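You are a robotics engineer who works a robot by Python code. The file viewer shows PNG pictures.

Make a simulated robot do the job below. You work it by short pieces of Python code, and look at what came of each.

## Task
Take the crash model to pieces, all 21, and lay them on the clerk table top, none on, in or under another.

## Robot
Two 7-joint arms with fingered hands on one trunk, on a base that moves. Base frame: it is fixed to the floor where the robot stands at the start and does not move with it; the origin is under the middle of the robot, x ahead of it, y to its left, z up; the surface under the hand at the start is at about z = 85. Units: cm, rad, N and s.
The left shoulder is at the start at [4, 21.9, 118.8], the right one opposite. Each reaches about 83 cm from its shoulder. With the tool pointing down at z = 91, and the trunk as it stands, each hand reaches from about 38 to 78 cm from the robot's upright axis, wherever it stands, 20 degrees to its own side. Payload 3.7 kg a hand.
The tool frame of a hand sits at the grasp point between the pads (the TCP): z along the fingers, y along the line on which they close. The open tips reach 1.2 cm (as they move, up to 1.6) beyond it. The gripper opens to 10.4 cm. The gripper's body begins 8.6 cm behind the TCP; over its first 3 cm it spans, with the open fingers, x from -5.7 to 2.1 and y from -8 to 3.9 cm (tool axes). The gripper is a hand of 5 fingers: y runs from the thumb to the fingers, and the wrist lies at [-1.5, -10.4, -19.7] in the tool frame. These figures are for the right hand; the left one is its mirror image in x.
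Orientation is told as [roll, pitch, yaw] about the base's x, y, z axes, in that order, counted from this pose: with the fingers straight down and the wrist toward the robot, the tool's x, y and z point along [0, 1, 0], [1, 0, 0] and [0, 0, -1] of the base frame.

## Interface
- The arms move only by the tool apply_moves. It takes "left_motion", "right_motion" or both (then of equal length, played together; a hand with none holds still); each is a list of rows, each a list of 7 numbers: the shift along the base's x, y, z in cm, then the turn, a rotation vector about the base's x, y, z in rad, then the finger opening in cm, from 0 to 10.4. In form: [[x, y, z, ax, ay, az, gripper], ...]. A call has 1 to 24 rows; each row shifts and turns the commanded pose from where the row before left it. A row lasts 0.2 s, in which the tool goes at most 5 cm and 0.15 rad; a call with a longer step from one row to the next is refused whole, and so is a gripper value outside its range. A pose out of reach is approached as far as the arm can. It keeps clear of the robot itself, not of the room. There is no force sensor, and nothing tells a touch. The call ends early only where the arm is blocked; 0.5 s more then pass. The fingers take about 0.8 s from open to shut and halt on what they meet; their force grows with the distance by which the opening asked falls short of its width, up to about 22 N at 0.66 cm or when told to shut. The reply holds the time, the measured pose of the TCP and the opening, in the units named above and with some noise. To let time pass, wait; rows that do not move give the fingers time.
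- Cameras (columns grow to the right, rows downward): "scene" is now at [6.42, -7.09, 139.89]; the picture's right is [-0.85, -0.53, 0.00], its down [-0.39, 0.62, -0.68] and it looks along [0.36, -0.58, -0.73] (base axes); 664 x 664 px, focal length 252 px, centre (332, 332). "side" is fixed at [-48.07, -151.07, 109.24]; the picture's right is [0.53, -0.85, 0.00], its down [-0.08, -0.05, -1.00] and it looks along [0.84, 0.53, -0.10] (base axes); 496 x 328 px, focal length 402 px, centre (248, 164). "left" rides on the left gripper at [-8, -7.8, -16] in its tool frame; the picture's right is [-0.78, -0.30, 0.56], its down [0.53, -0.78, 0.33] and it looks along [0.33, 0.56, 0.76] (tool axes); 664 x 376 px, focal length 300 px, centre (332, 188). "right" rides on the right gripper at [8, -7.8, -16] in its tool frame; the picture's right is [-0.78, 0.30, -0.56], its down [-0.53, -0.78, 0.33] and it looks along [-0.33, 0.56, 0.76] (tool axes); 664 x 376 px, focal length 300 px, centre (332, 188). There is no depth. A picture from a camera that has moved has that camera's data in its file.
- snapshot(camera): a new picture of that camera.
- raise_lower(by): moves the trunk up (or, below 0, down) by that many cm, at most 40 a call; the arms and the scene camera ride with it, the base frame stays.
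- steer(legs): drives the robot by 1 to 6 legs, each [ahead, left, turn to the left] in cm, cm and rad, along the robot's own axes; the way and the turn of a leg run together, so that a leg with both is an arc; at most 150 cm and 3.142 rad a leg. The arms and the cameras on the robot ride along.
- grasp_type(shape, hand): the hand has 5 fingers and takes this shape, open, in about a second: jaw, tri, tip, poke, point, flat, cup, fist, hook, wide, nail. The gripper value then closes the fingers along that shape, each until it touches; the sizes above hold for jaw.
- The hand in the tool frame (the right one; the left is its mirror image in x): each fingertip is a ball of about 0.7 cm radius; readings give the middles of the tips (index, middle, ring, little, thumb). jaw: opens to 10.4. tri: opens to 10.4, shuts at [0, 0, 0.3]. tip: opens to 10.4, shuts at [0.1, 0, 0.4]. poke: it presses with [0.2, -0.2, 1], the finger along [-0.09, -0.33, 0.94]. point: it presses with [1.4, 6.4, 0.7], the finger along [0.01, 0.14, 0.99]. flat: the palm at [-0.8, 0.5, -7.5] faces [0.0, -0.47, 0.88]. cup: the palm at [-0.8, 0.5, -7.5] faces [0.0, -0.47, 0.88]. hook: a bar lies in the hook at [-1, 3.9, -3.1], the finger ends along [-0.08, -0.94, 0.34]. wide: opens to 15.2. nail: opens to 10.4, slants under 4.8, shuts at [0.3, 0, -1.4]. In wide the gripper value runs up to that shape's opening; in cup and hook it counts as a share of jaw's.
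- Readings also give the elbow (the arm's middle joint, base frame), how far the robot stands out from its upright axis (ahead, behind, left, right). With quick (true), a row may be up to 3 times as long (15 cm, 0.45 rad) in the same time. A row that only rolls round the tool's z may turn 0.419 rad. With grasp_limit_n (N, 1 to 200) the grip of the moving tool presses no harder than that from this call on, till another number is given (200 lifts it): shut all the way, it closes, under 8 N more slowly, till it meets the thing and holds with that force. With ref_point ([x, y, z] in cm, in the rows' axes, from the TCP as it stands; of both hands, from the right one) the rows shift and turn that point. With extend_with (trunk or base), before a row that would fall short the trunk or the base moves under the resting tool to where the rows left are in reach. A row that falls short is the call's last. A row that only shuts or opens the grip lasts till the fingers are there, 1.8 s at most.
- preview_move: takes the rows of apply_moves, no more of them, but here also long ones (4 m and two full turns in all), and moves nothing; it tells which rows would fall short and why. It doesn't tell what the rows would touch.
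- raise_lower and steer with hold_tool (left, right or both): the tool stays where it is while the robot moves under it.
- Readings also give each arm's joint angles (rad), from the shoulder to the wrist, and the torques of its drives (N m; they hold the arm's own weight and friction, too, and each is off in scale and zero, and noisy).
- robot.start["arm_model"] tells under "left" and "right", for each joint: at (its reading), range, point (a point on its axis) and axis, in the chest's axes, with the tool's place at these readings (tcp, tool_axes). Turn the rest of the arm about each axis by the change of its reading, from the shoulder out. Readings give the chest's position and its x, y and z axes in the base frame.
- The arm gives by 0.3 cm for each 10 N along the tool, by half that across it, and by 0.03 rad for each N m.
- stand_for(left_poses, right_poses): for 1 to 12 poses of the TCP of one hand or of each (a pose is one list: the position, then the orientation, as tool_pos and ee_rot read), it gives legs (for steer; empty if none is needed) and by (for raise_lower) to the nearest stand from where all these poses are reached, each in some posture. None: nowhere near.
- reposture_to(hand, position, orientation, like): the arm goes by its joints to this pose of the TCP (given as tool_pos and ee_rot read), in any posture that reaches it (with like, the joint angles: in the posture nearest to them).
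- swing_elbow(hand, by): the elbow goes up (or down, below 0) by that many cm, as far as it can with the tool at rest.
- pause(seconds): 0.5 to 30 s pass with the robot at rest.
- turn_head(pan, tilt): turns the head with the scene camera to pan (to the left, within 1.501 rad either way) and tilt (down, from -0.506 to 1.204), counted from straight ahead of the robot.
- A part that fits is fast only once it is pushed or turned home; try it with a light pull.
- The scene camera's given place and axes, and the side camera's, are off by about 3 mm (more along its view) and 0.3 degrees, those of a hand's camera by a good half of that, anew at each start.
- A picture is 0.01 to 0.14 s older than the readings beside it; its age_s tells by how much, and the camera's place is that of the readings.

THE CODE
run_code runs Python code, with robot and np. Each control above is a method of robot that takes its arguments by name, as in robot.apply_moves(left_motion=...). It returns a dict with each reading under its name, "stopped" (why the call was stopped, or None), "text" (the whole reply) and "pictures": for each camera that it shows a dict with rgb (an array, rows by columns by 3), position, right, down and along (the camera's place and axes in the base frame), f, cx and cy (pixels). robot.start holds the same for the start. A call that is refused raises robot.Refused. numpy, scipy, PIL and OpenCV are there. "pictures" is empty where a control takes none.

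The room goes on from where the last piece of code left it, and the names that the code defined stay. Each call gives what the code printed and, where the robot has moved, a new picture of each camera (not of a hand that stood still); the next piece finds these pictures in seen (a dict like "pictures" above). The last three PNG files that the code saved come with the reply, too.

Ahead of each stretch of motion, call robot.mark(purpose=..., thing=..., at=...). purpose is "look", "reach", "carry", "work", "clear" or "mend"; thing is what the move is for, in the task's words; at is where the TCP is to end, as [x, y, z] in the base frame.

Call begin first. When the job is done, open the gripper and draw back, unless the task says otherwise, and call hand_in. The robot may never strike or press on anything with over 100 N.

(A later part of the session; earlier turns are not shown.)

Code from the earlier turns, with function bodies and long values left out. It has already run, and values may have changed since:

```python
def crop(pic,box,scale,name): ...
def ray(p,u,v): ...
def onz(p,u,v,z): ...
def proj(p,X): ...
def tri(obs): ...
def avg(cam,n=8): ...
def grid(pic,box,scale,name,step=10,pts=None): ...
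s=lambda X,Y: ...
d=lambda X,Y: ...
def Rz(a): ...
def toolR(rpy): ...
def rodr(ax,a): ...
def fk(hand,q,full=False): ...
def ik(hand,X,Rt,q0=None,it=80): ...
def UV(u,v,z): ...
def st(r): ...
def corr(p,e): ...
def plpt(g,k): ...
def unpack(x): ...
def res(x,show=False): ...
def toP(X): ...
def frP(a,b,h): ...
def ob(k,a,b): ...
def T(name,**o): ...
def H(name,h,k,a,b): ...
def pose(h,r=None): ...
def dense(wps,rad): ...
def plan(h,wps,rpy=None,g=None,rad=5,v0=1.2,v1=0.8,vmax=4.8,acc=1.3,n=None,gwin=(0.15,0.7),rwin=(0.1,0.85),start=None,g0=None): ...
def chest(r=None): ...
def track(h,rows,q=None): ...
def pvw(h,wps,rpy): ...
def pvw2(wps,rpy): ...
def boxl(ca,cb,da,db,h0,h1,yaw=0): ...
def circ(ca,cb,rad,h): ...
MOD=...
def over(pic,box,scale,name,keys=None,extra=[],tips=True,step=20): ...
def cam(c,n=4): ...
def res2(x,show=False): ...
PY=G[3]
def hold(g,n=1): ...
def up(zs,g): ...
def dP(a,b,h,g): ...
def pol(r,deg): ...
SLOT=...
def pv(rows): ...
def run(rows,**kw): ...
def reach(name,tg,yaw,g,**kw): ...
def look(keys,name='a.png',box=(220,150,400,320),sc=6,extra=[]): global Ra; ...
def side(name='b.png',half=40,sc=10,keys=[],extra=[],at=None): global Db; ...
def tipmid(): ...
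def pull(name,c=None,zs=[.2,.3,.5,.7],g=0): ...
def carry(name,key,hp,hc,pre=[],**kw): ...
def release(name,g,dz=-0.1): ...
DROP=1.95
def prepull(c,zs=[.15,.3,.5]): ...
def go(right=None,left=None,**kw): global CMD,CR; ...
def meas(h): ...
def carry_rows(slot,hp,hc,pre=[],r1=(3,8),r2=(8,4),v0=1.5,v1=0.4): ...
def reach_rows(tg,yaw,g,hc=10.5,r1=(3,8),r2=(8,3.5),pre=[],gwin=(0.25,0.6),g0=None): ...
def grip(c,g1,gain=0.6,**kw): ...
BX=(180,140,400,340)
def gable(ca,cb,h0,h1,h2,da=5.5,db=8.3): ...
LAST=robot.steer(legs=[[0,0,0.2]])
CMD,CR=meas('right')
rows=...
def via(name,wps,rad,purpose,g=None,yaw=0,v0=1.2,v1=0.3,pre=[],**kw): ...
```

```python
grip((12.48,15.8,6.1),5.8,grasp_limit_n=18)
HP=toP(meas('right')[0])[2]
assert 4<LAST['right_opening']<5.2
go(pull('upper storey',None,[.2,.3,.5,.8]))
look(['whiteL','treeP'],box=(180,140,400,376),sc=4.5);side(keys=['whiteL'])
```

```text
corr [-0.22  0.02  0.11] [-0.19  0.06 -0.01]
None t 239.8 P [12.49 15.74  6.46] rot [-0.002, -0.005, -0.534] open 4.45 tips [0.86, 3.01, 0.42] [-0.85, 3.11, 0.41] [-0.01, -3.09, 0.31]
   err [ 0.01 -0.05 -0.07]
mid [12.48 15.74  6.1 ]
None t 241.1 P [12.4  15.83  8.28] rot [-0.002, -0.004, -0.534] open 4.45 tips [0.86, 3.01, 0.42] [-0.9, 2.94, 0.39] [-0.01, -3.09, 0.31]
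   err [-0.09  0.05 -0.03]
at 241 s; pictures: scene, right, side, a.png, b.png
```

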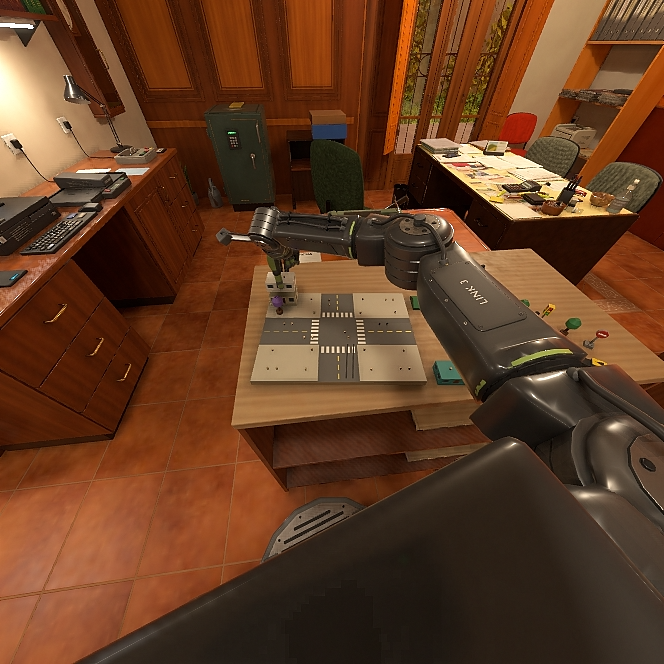

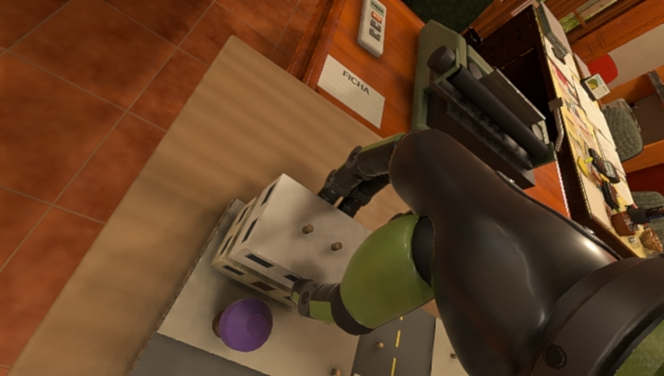

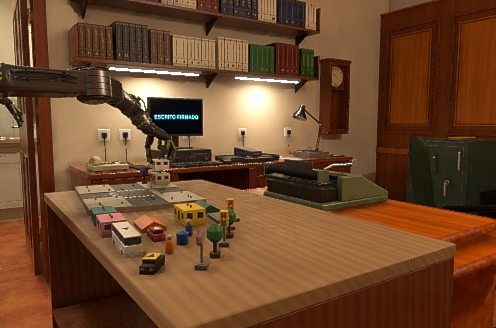

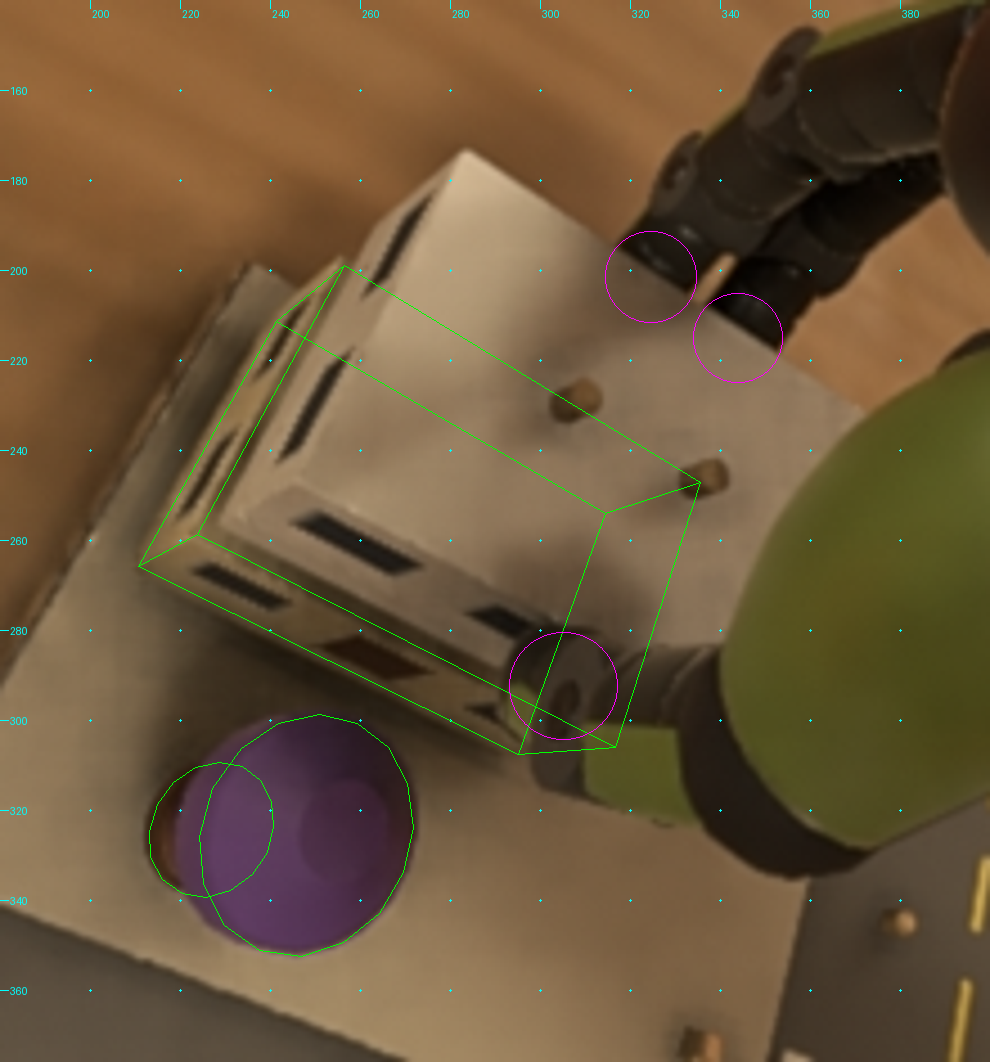

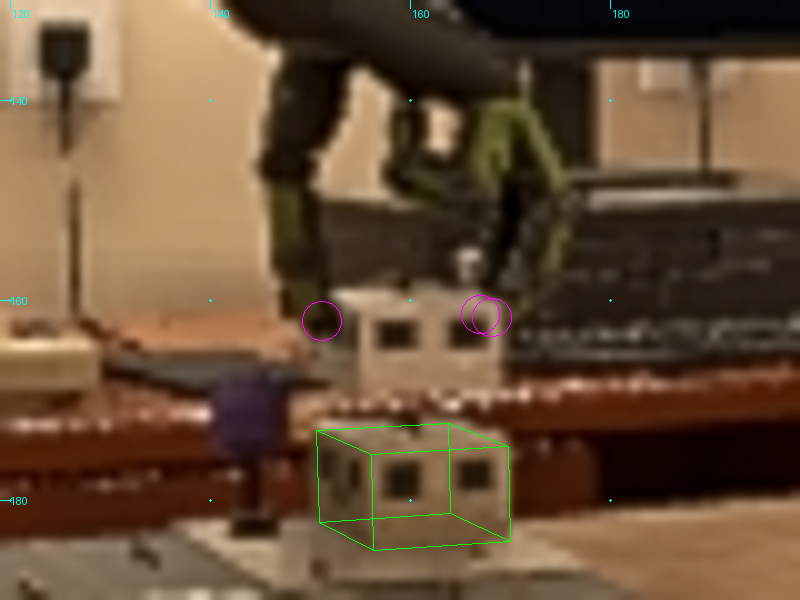

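```python
via('upper storey',[(12.4,6,8.7),(4.4,-28.3,5.8),(4.4,-28.3,HP-3.45-DROP+0.03)],[4,(2.5,2.5)],'carry')
look([],'c.png',extra=boxl(4.4,-27.85,5,7.8,-DROP,-DROP),box=BX,sc=5)
assert LAST['right_opening']>4
release('upper storey',6.4,-0.05)
via('purple tree',[(4.4,-28.3,5.5),(6.8,10,8.6),(6.85,17,8.6),(6.85,17,4.9)],[(2,4),3,(2.5,1.2)],'reach',g=4.2,gwin=(0.25,0.55))
look(['whiteL','treeP']);side(keys=['whiteL','treeP'])
```

```text
None t 244.8 P [  4.38 -28.31   1.15] rot [-0.002, 0.001, -0.536] open 4.43 tips [0.86, 3.01, 0.42] [-0.9, 2.94, 0.39] [0.08, -3.1, 0.23]
   err [-0.02 -0.01  0.06]
None t 246.3 P [  4.41 -28.32   1.16] rot [-0.002, 0.001, -0.536] open 6.5 tips [0.87, 3.94, 0.37] [-0.95, 3.92, 0.39] [-0.01, -3.99, 0.27]
   err [ 0.01 -0.02  0.1 ]
None t 250.3 P [ 6.86 16.88  4.89] rot [-0.004, 0.001, -0.536] open 4.1 tips [0.79, 2.83, 0.41] [-0.85, 2.81, 0.42] [-0.01, -2.93, 0.3]
   err [ 0.01 -0.12 -0.01]
at 250 s; pictures: scene, right, side, c.png, a.png, b.png
```

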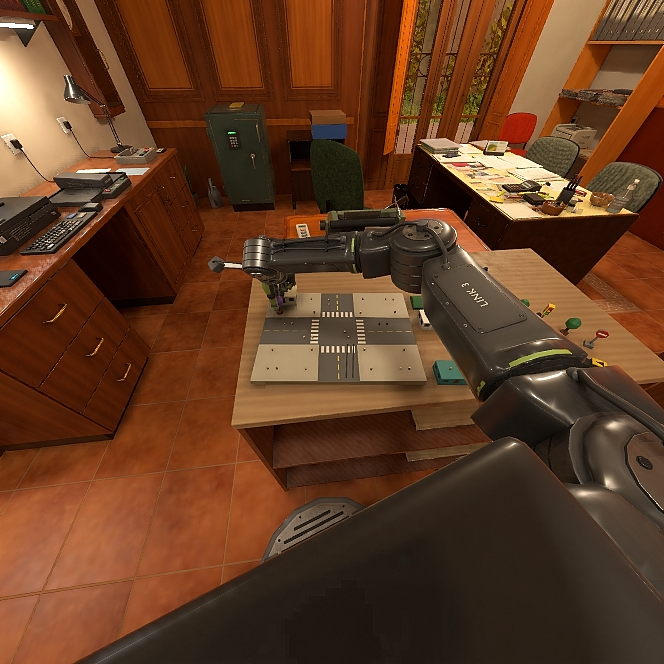

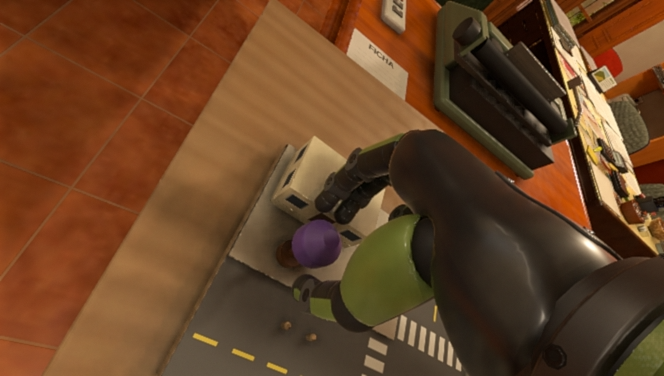

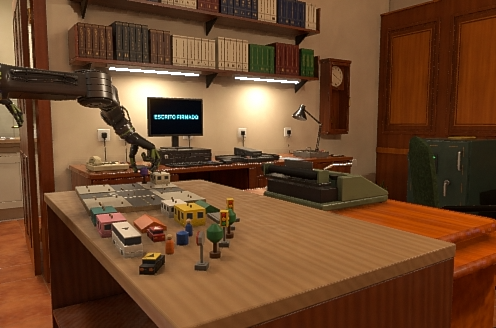

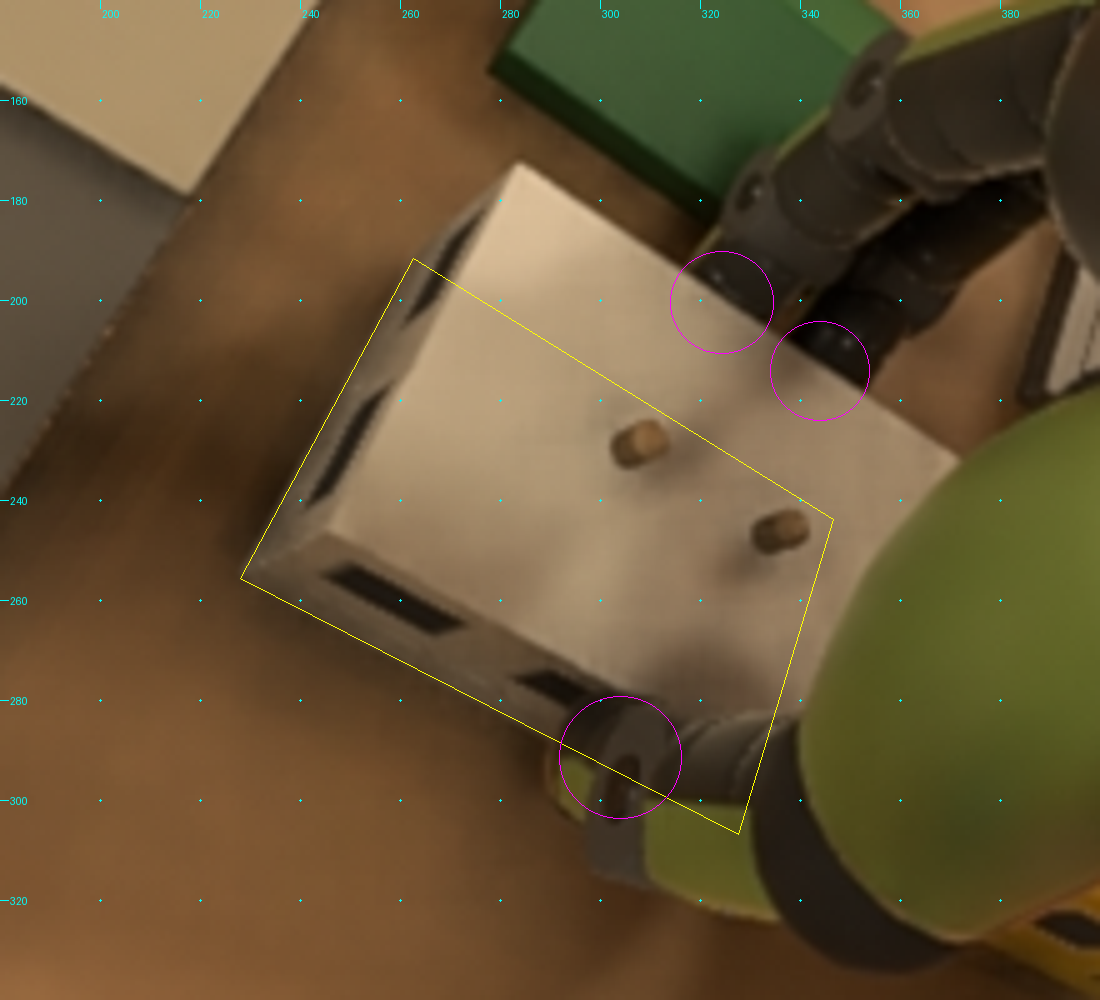

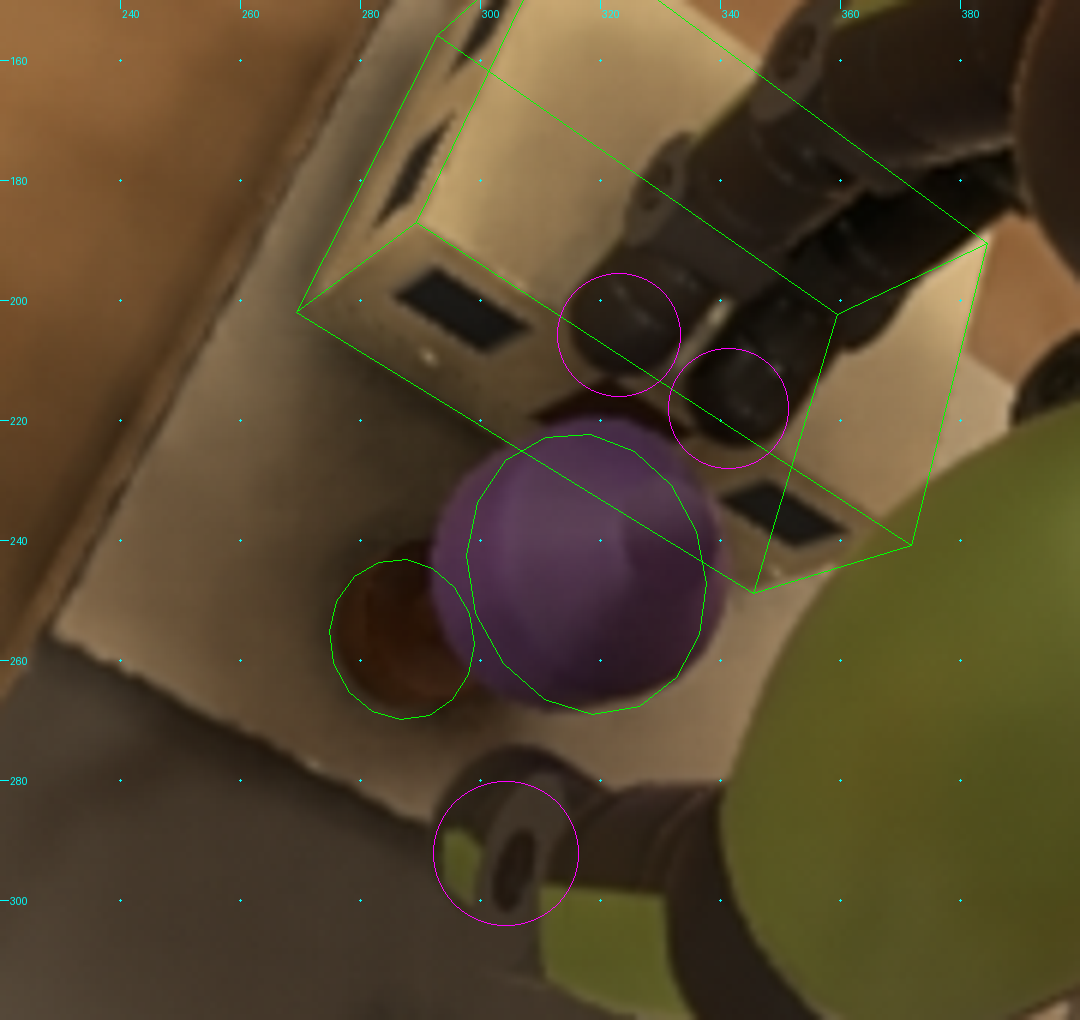

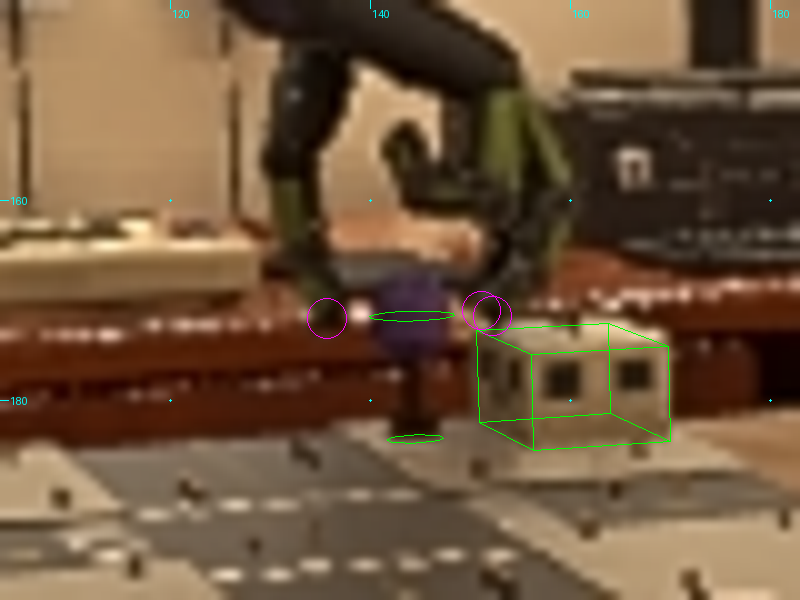

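```python
grip((6.95,17.0,4.28),3.5,grasp_limit_n=9)
HP=toP(meas('right')[0])[2]
look(['treeP'],'c.png')
assert 1.8<LAST['right_opening']<3.2
go(pull('purple tree',None,[.15,.3,.5,.8]))
look(['treeP']);side()
```

```text
corr [ 0.15  0.14 -0.25] [ 0.15  0.08 -0.26]
None t 252.4 P [ 7.02 17.1   4.67] rot [-0.004, 0.001, -0.536] open 2.31 tips [0.91, 1.82, 0.33] [-0.77, 1.92, 0.47] [0.14, -1.99, 0.2]
   err [0.02 0.05 0.03]
mid [ 6.96 17.2   4.37]
None t 253.6 P [ 7.07 17.27  6.16] rot [-0.004, 0.001, -0.536] open 2.42 tips [0.83, 1.85, 0.36] [-0.88, 1.93, 0.39] [0.02, -1.86, 0.17]
   err [ 0.06  0.21 -0.24]
at 254 s; pictures: scene, right, side, c.png, a.png, b.png
```

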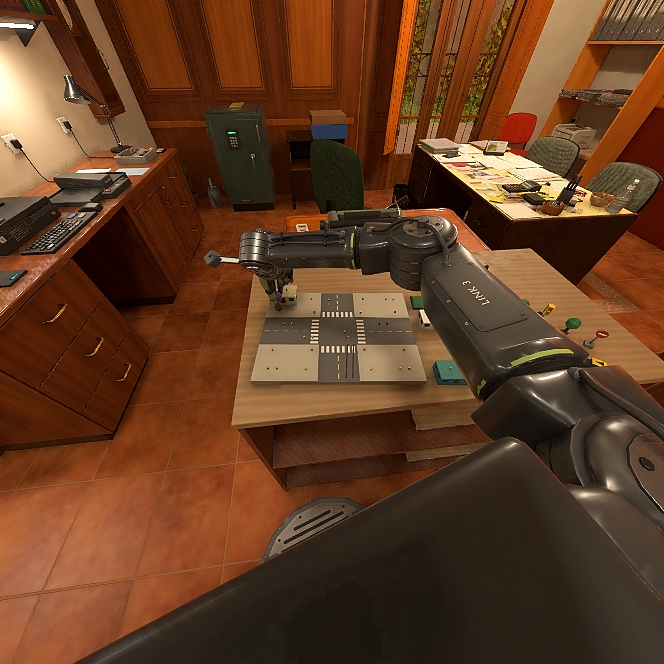

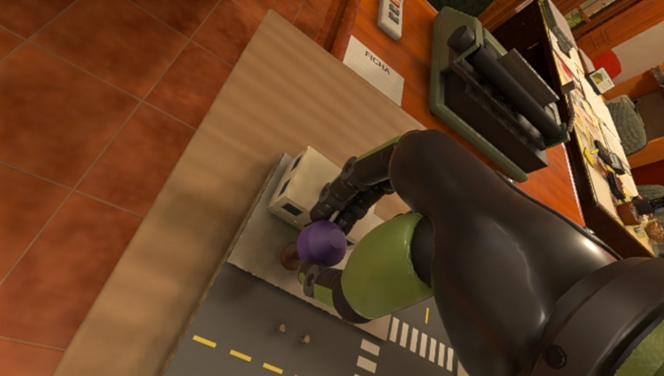

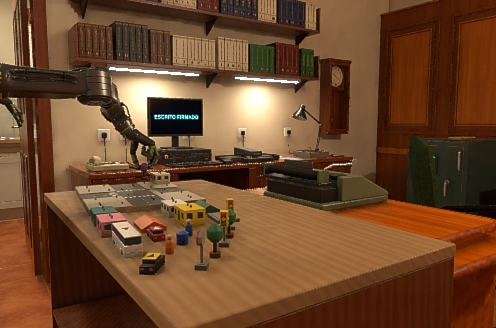

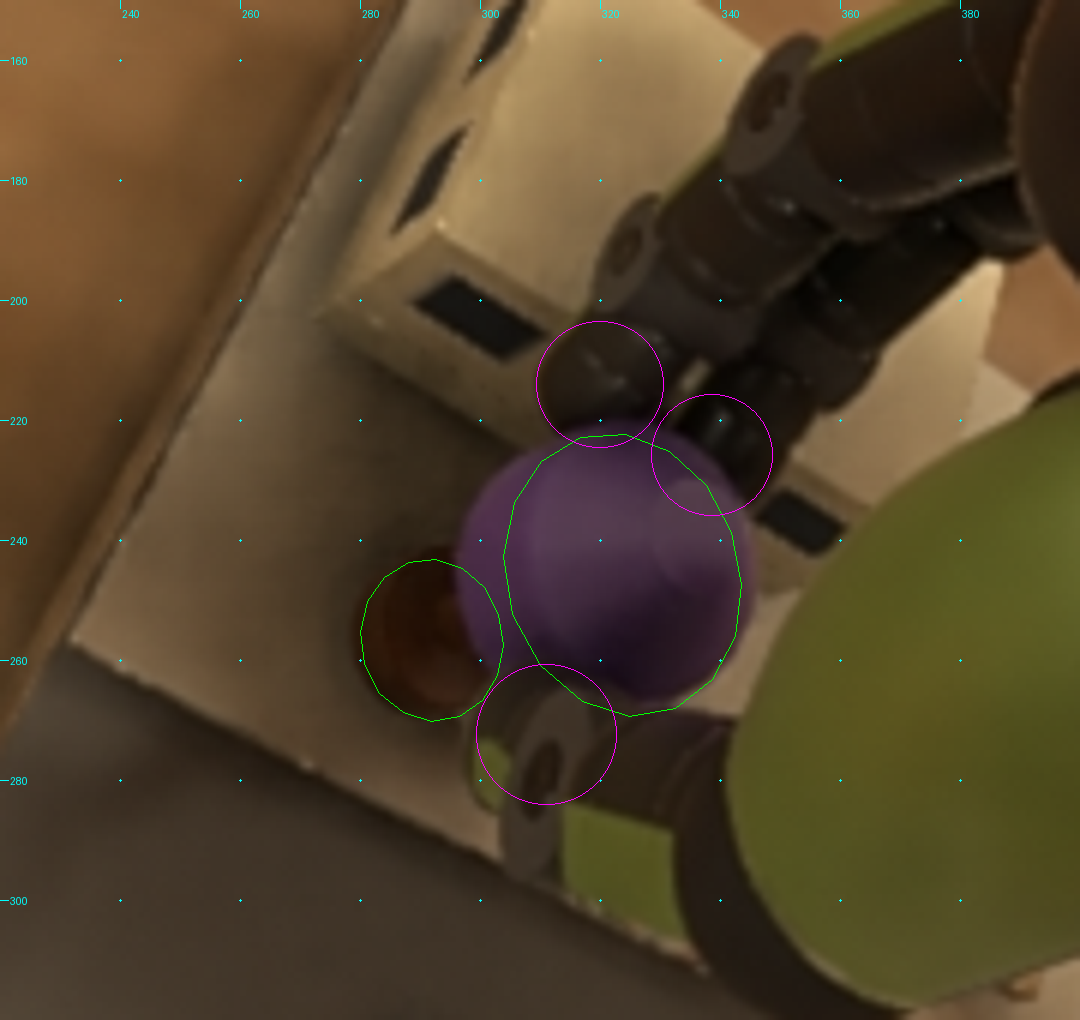

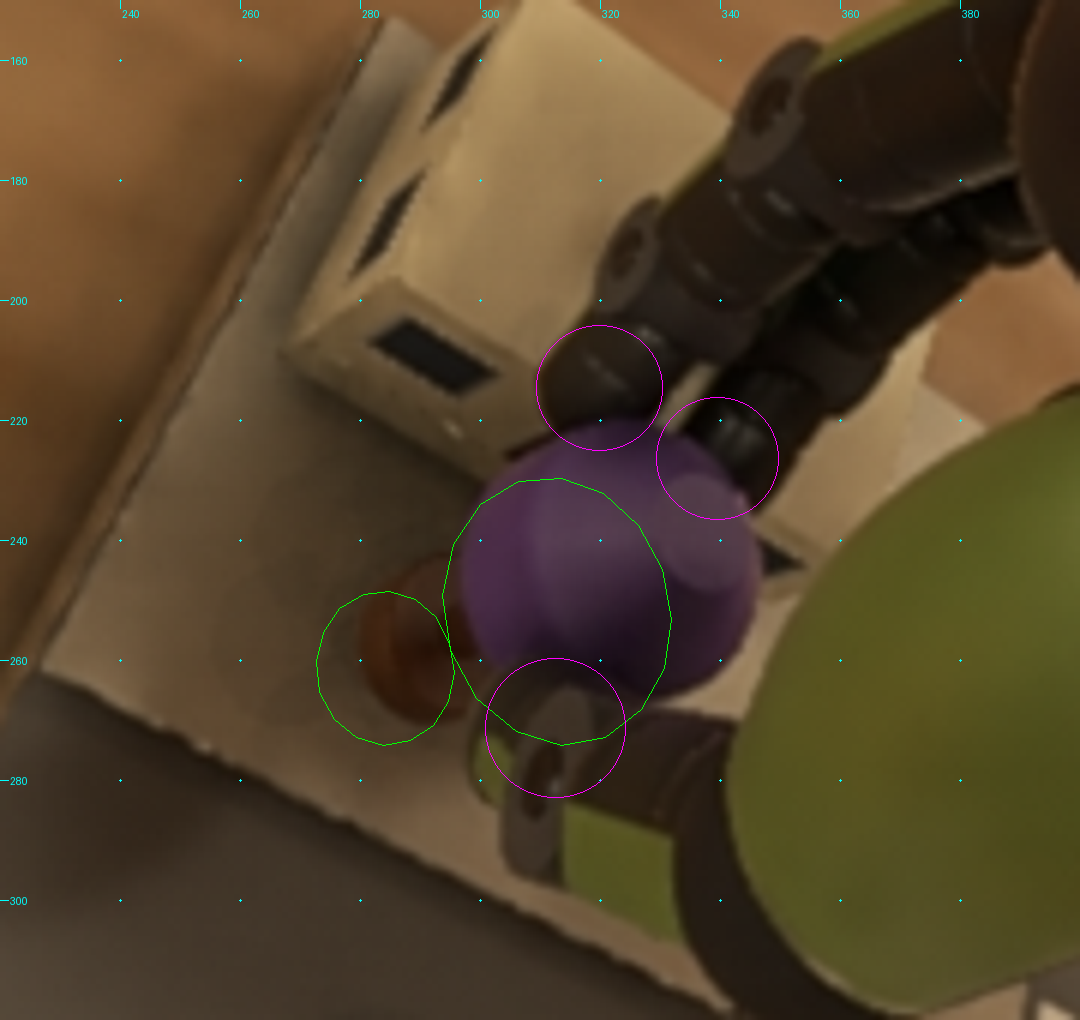

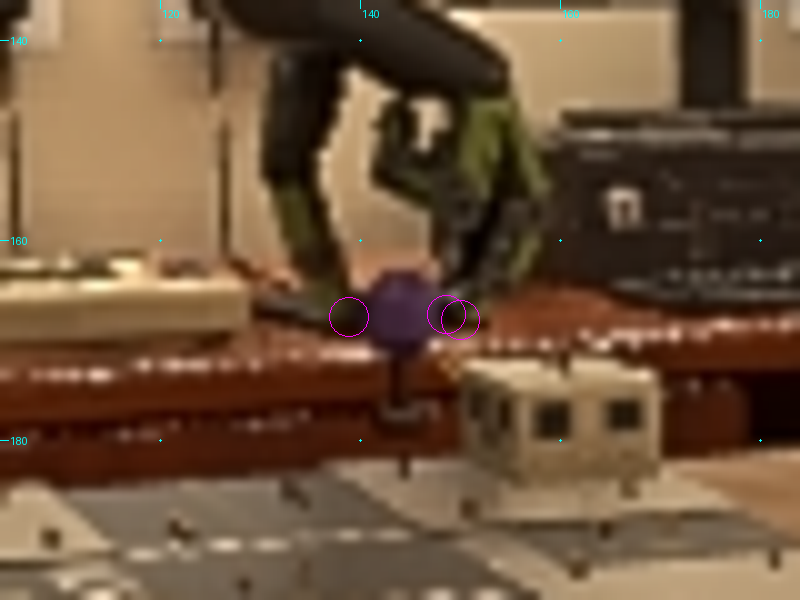

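```python
via('purple tree',[(7,17,7.4),(8,7,7.4),(20.5,-26.5,7.2),(20.5,-26.5,HP-DROP)],[(1,2),4,(4,3)],'carry',v0=1)
look([],extra=circ(20.5,-26.5,1,-DROP));side(half=30,sc=14,extra=circ(20.5,-26.5,1,-DROP),at=(20.5,-26.5,1.5))
```

```text
None t 257.3 P [ 20.47 -26.37   2.87] rot [-0.001, 0.001, -0.534] open 2.36 tips [0.77, 1.71, 0.42] [-0.94, 1.76, 0.36] [-0.04, -2.04, 0.3]
   err [-0.03  0.13  0.15]
at 257 s; pictures: scene, right, side, a.png, b.png
```

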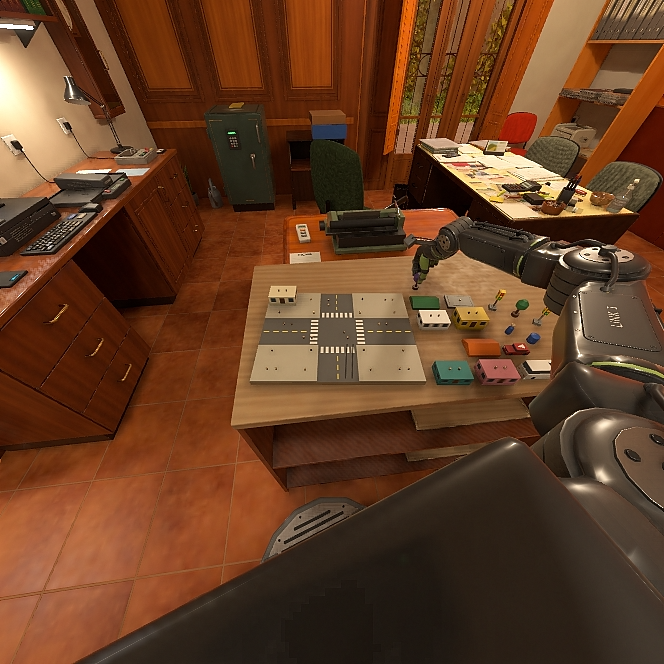

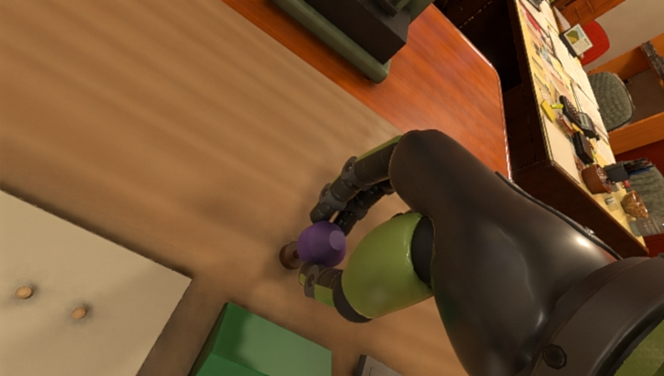

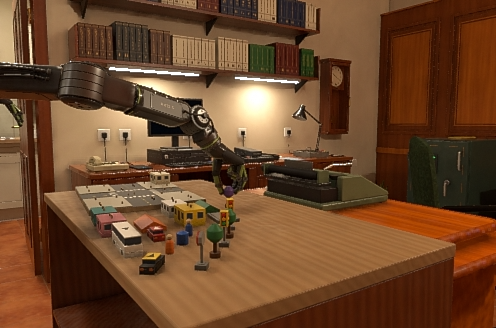

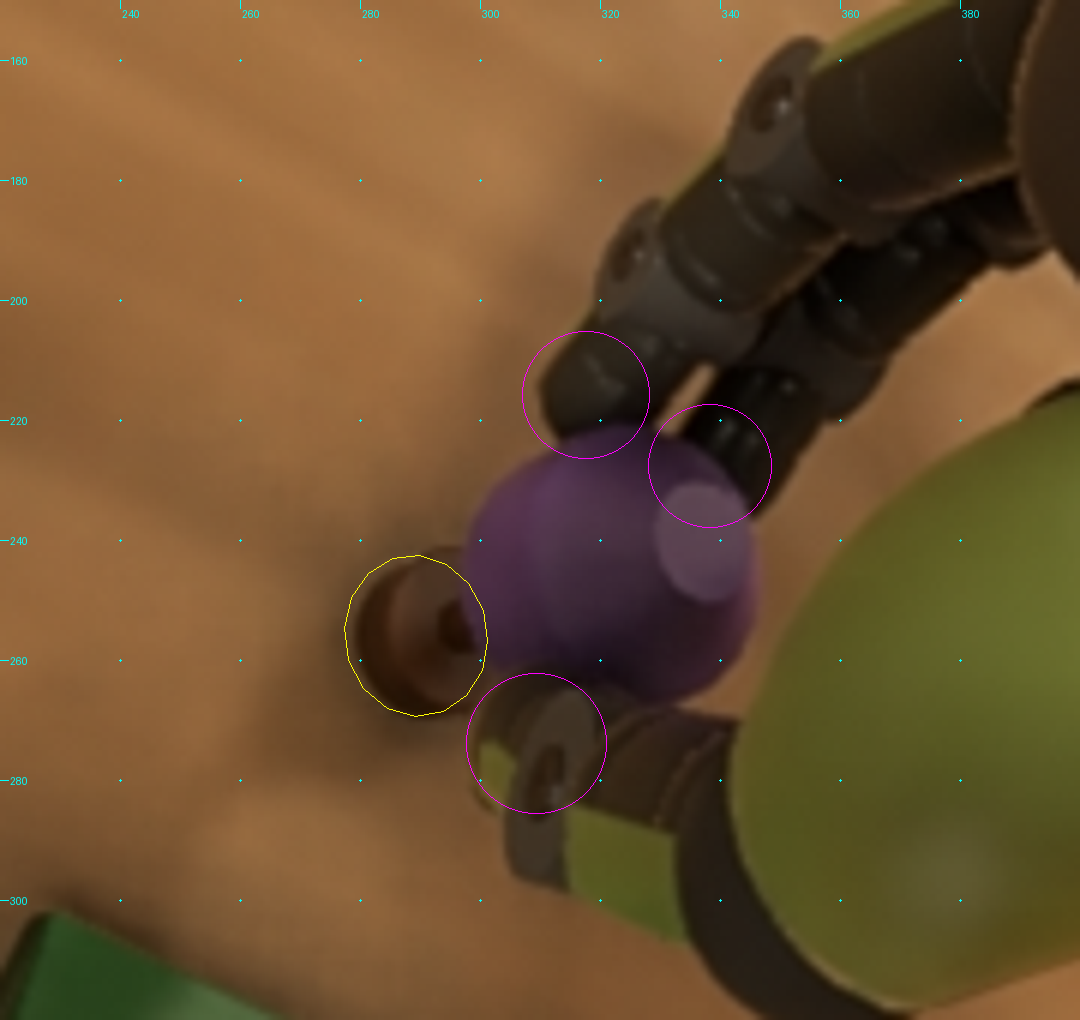

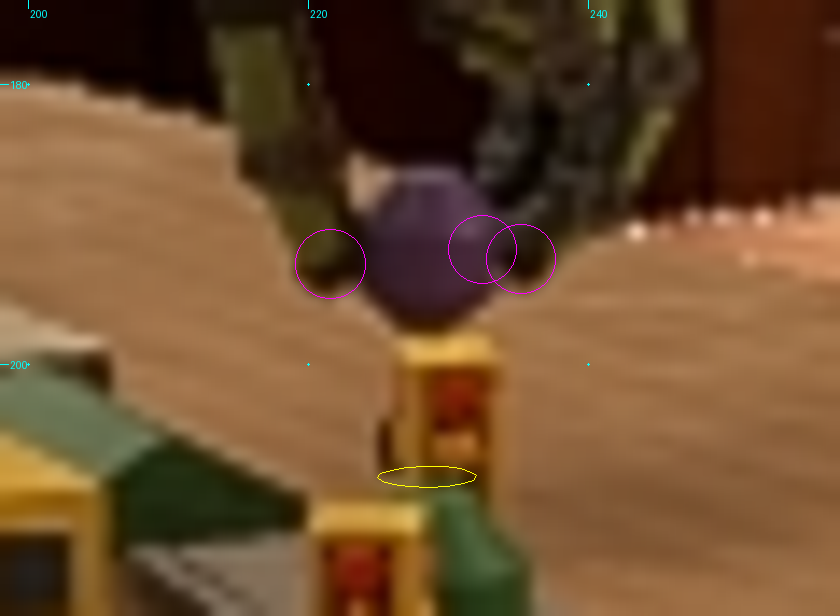

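```python
release('purple tree',4.4,-0.12)
MOD['whiteL']=boxl(12.55,16.2,5,7.8,0,3.45)
reach('ground storey',(12.55,16.2,2.7),0,6.8,hc=6.8,r1=(1.8,5),r2=(3.5,1.5),gwin=(0.3,0.6))
look(['whiteL'],box=BX,sc=5)
```

```text
None t 259.0 P [ 20.51 -26.41   2.73] rot [-0.001, 0.001, -0.534] open 4.42 tips [0.87, 2.85, 0.41] [-0.95, 2.92, 0.3] [-0.02, -3.0, 0.25]
   err [0.02 0.05 0.09]
None t 262.9 P [12.7  16.27  2.71] rot [-0.002, 0.001, -0.534] open 6.79 tips [0.91, 4.15, 0.35] [-0.99, 4.07, 0.48] [-0.06, -4.19, 0.29]
   err [0.15 0.07 0.01]
at 263 s; pictures: scene, right, side, a.png
```

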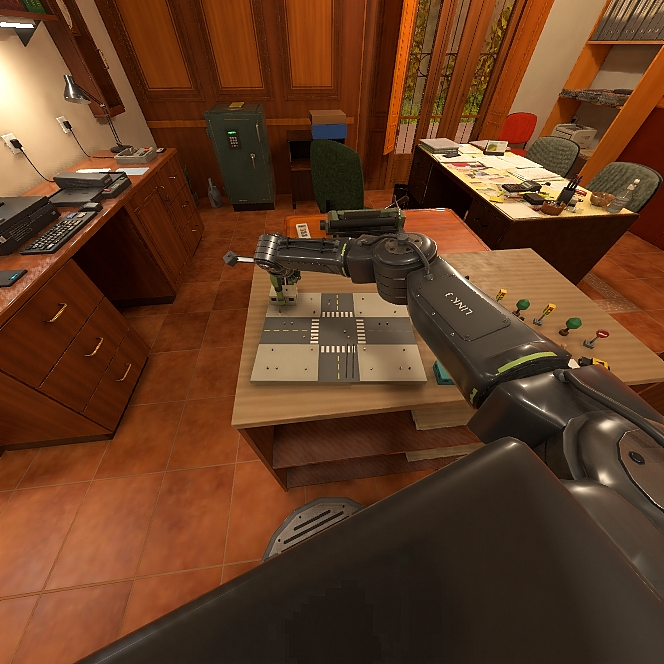

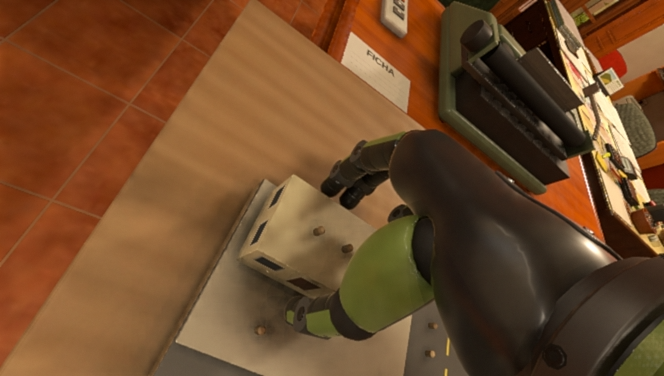

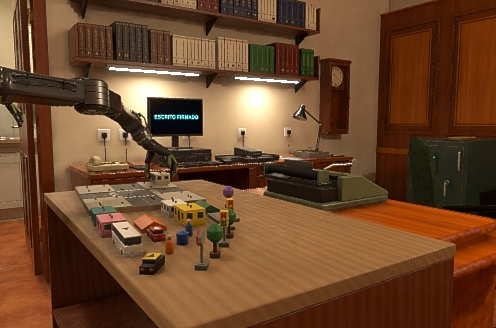

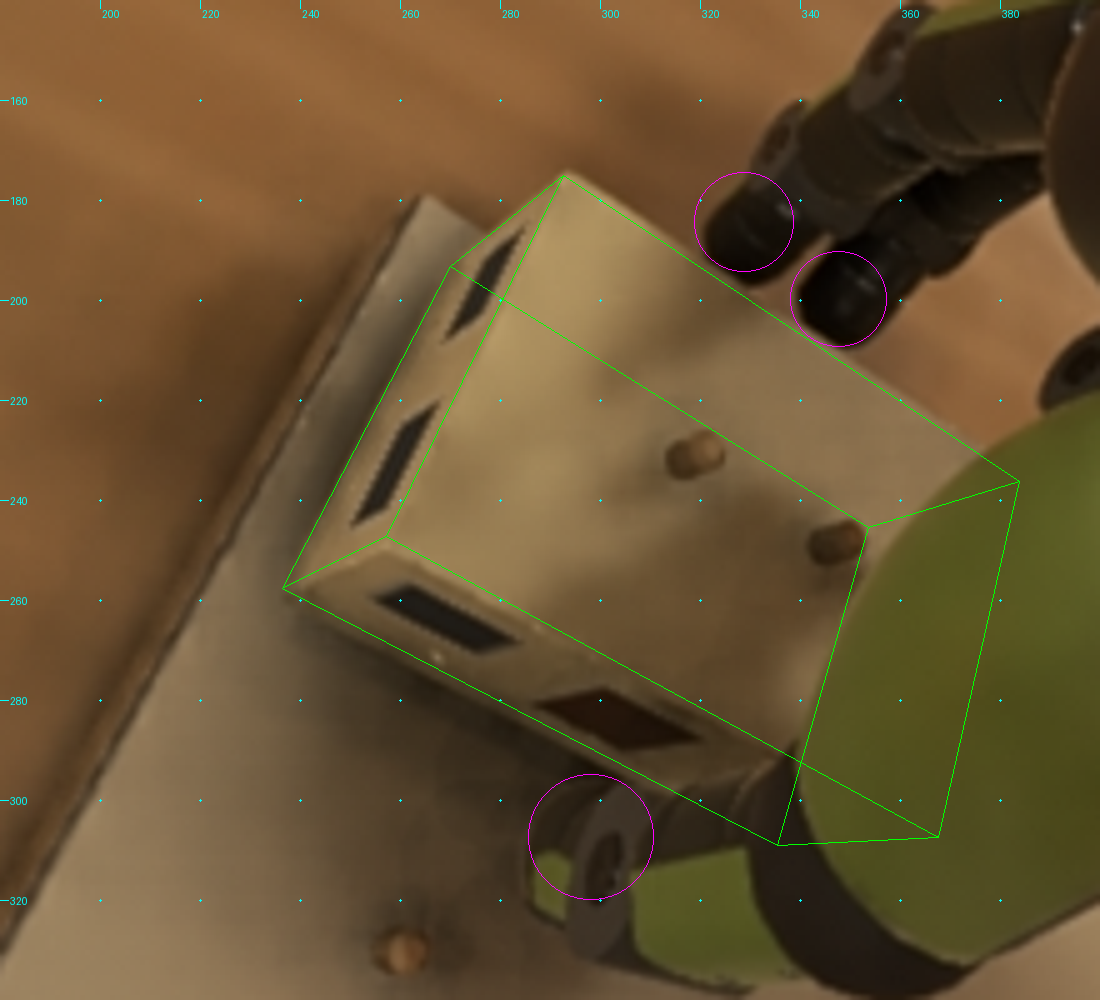

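```python
grip((12.55,16.2,2.35),6.2,grasp_limit_n=18)
HP=toP(meas('right')[0])[2]
assert 4<LAST['right_opening']<5.2
SLOT['whiteL']=(-4.4,-27.8,0)
carry('ground storey','whiteL',HP-DROP,6.2,pre=up([.15,.3,.5],0),v0=0.7,r1=(1.5,4),r2=(2.5,2))
a,b,y=SLOT['whiteL']
look([],extra=boxl(a,b,5,7.8,-DROP,-DROP),box=(160,100,420,376),sc=4)
print(LAST['right_joint angles'])
```

```text
corr [-0.11 -0.02 -0.01] [-0.04  0.01 -0.  ]
None t 264.6 P [12.73 16.27  2.68] rot [-0.002, 0.001, -0.534] open 4.54 tips [0.97, 3.04, 0.42] [-0.94, 3.05, 0.32] [-0.05, -3.24, 0.29]
   err [ 0.13  0.04 -0.02]
mid [12.63 16.25  2.35]
None t 269.3 P [ -4.53 -27.84   0.66] rot [0.007, 0.0, -0.535] open 4.42 tips [0.86, 2.95, 0.37] [-0.83, 2.88, 0.25] [-0.12, -3.17, 0.34]
   err [-0.13 -0.04 -0.07]
[1.698, 1.752, -2.091, 2.133, 0.724, -0.873, 1.134]
at 269 s; pictures: scene, right, side, a.png
```

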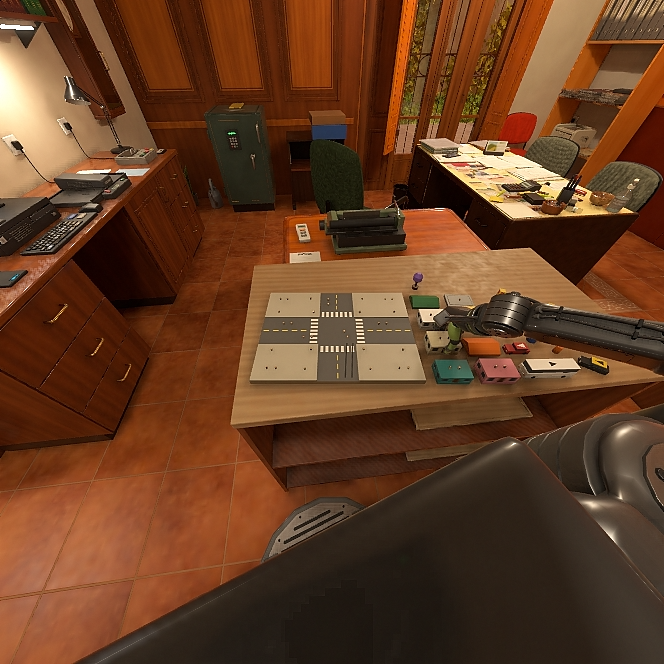

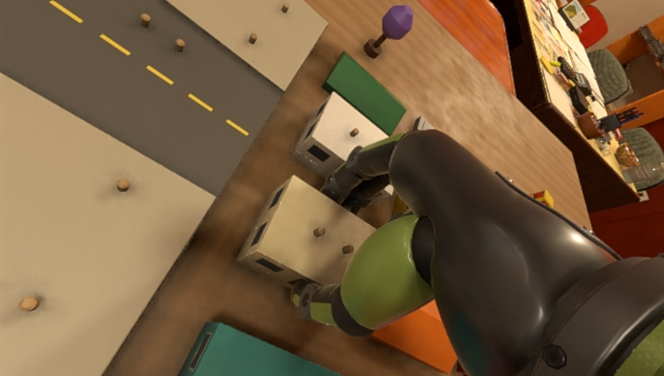

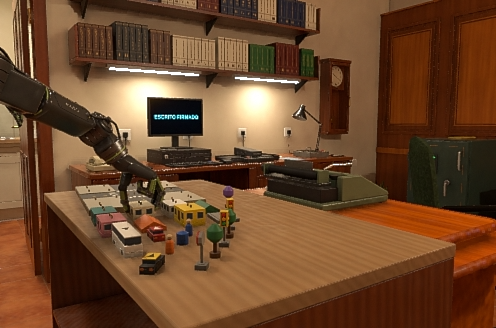

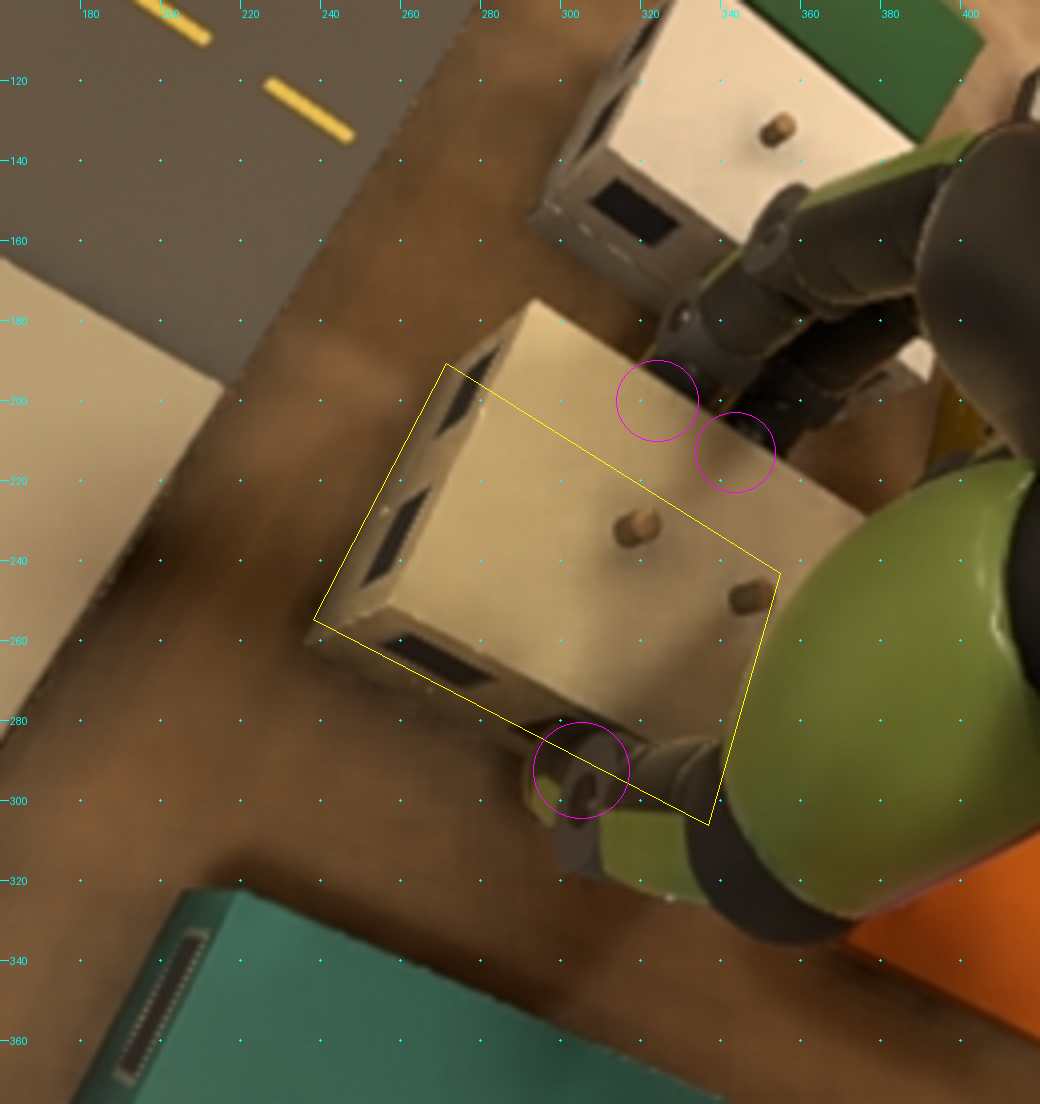

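```python
release('ground storey',6.2,0)
wps=[(-4.4,-27.8,12),(-9,-52,22)]
rows=plan('right',[frP(*w) for w in wps],[0,0,PY],10.4,rad=[(5,8)],v0=1.2,v1=1,acc=1.15,start=(CMD.copy(),CR),gwin=(0.4,0.9))
print(pv(rows))
robot.mark(purpose='clear',thing='crash model',at=list(frP(*wps[-1])))
run(rows,grasp_limit_n=200)
Sf=cam('scene');Df=cam('side');Rf=cam('right')
grid(Sf,(235,255,640,400),3.6,'a.png',50)
grid(Df,(60,170,260,290),7,'b.png',50)
grid(Rf,(0,0,440,376),3,'c.png',100)
```

```text
None t 270.6 P [ -4.51 -27.83   0.61] rot [0.007, -0.002, -0.535] open 6.18 tips [0.9, 3.75, 0.42] [-0.93, 3.74, 0.41] [-0.01, -3.94, 0.35]
   err [-0.07 -0.02 -0.1 ]
every row is in reach
None t 273.6 P [ -8.83 -52.19  21.79] rot [0.004, -0.003, -0.534] open 9.78 tips [0.92, 5.7, 0.39] [-0.92, 5.92, 0.47] [-0.01, -6.0, 0.18]
   err [ 0.17 -0.19 -0.21]
at 276 s; pictures: scene, right, side, a.png, b.png, c.png
```

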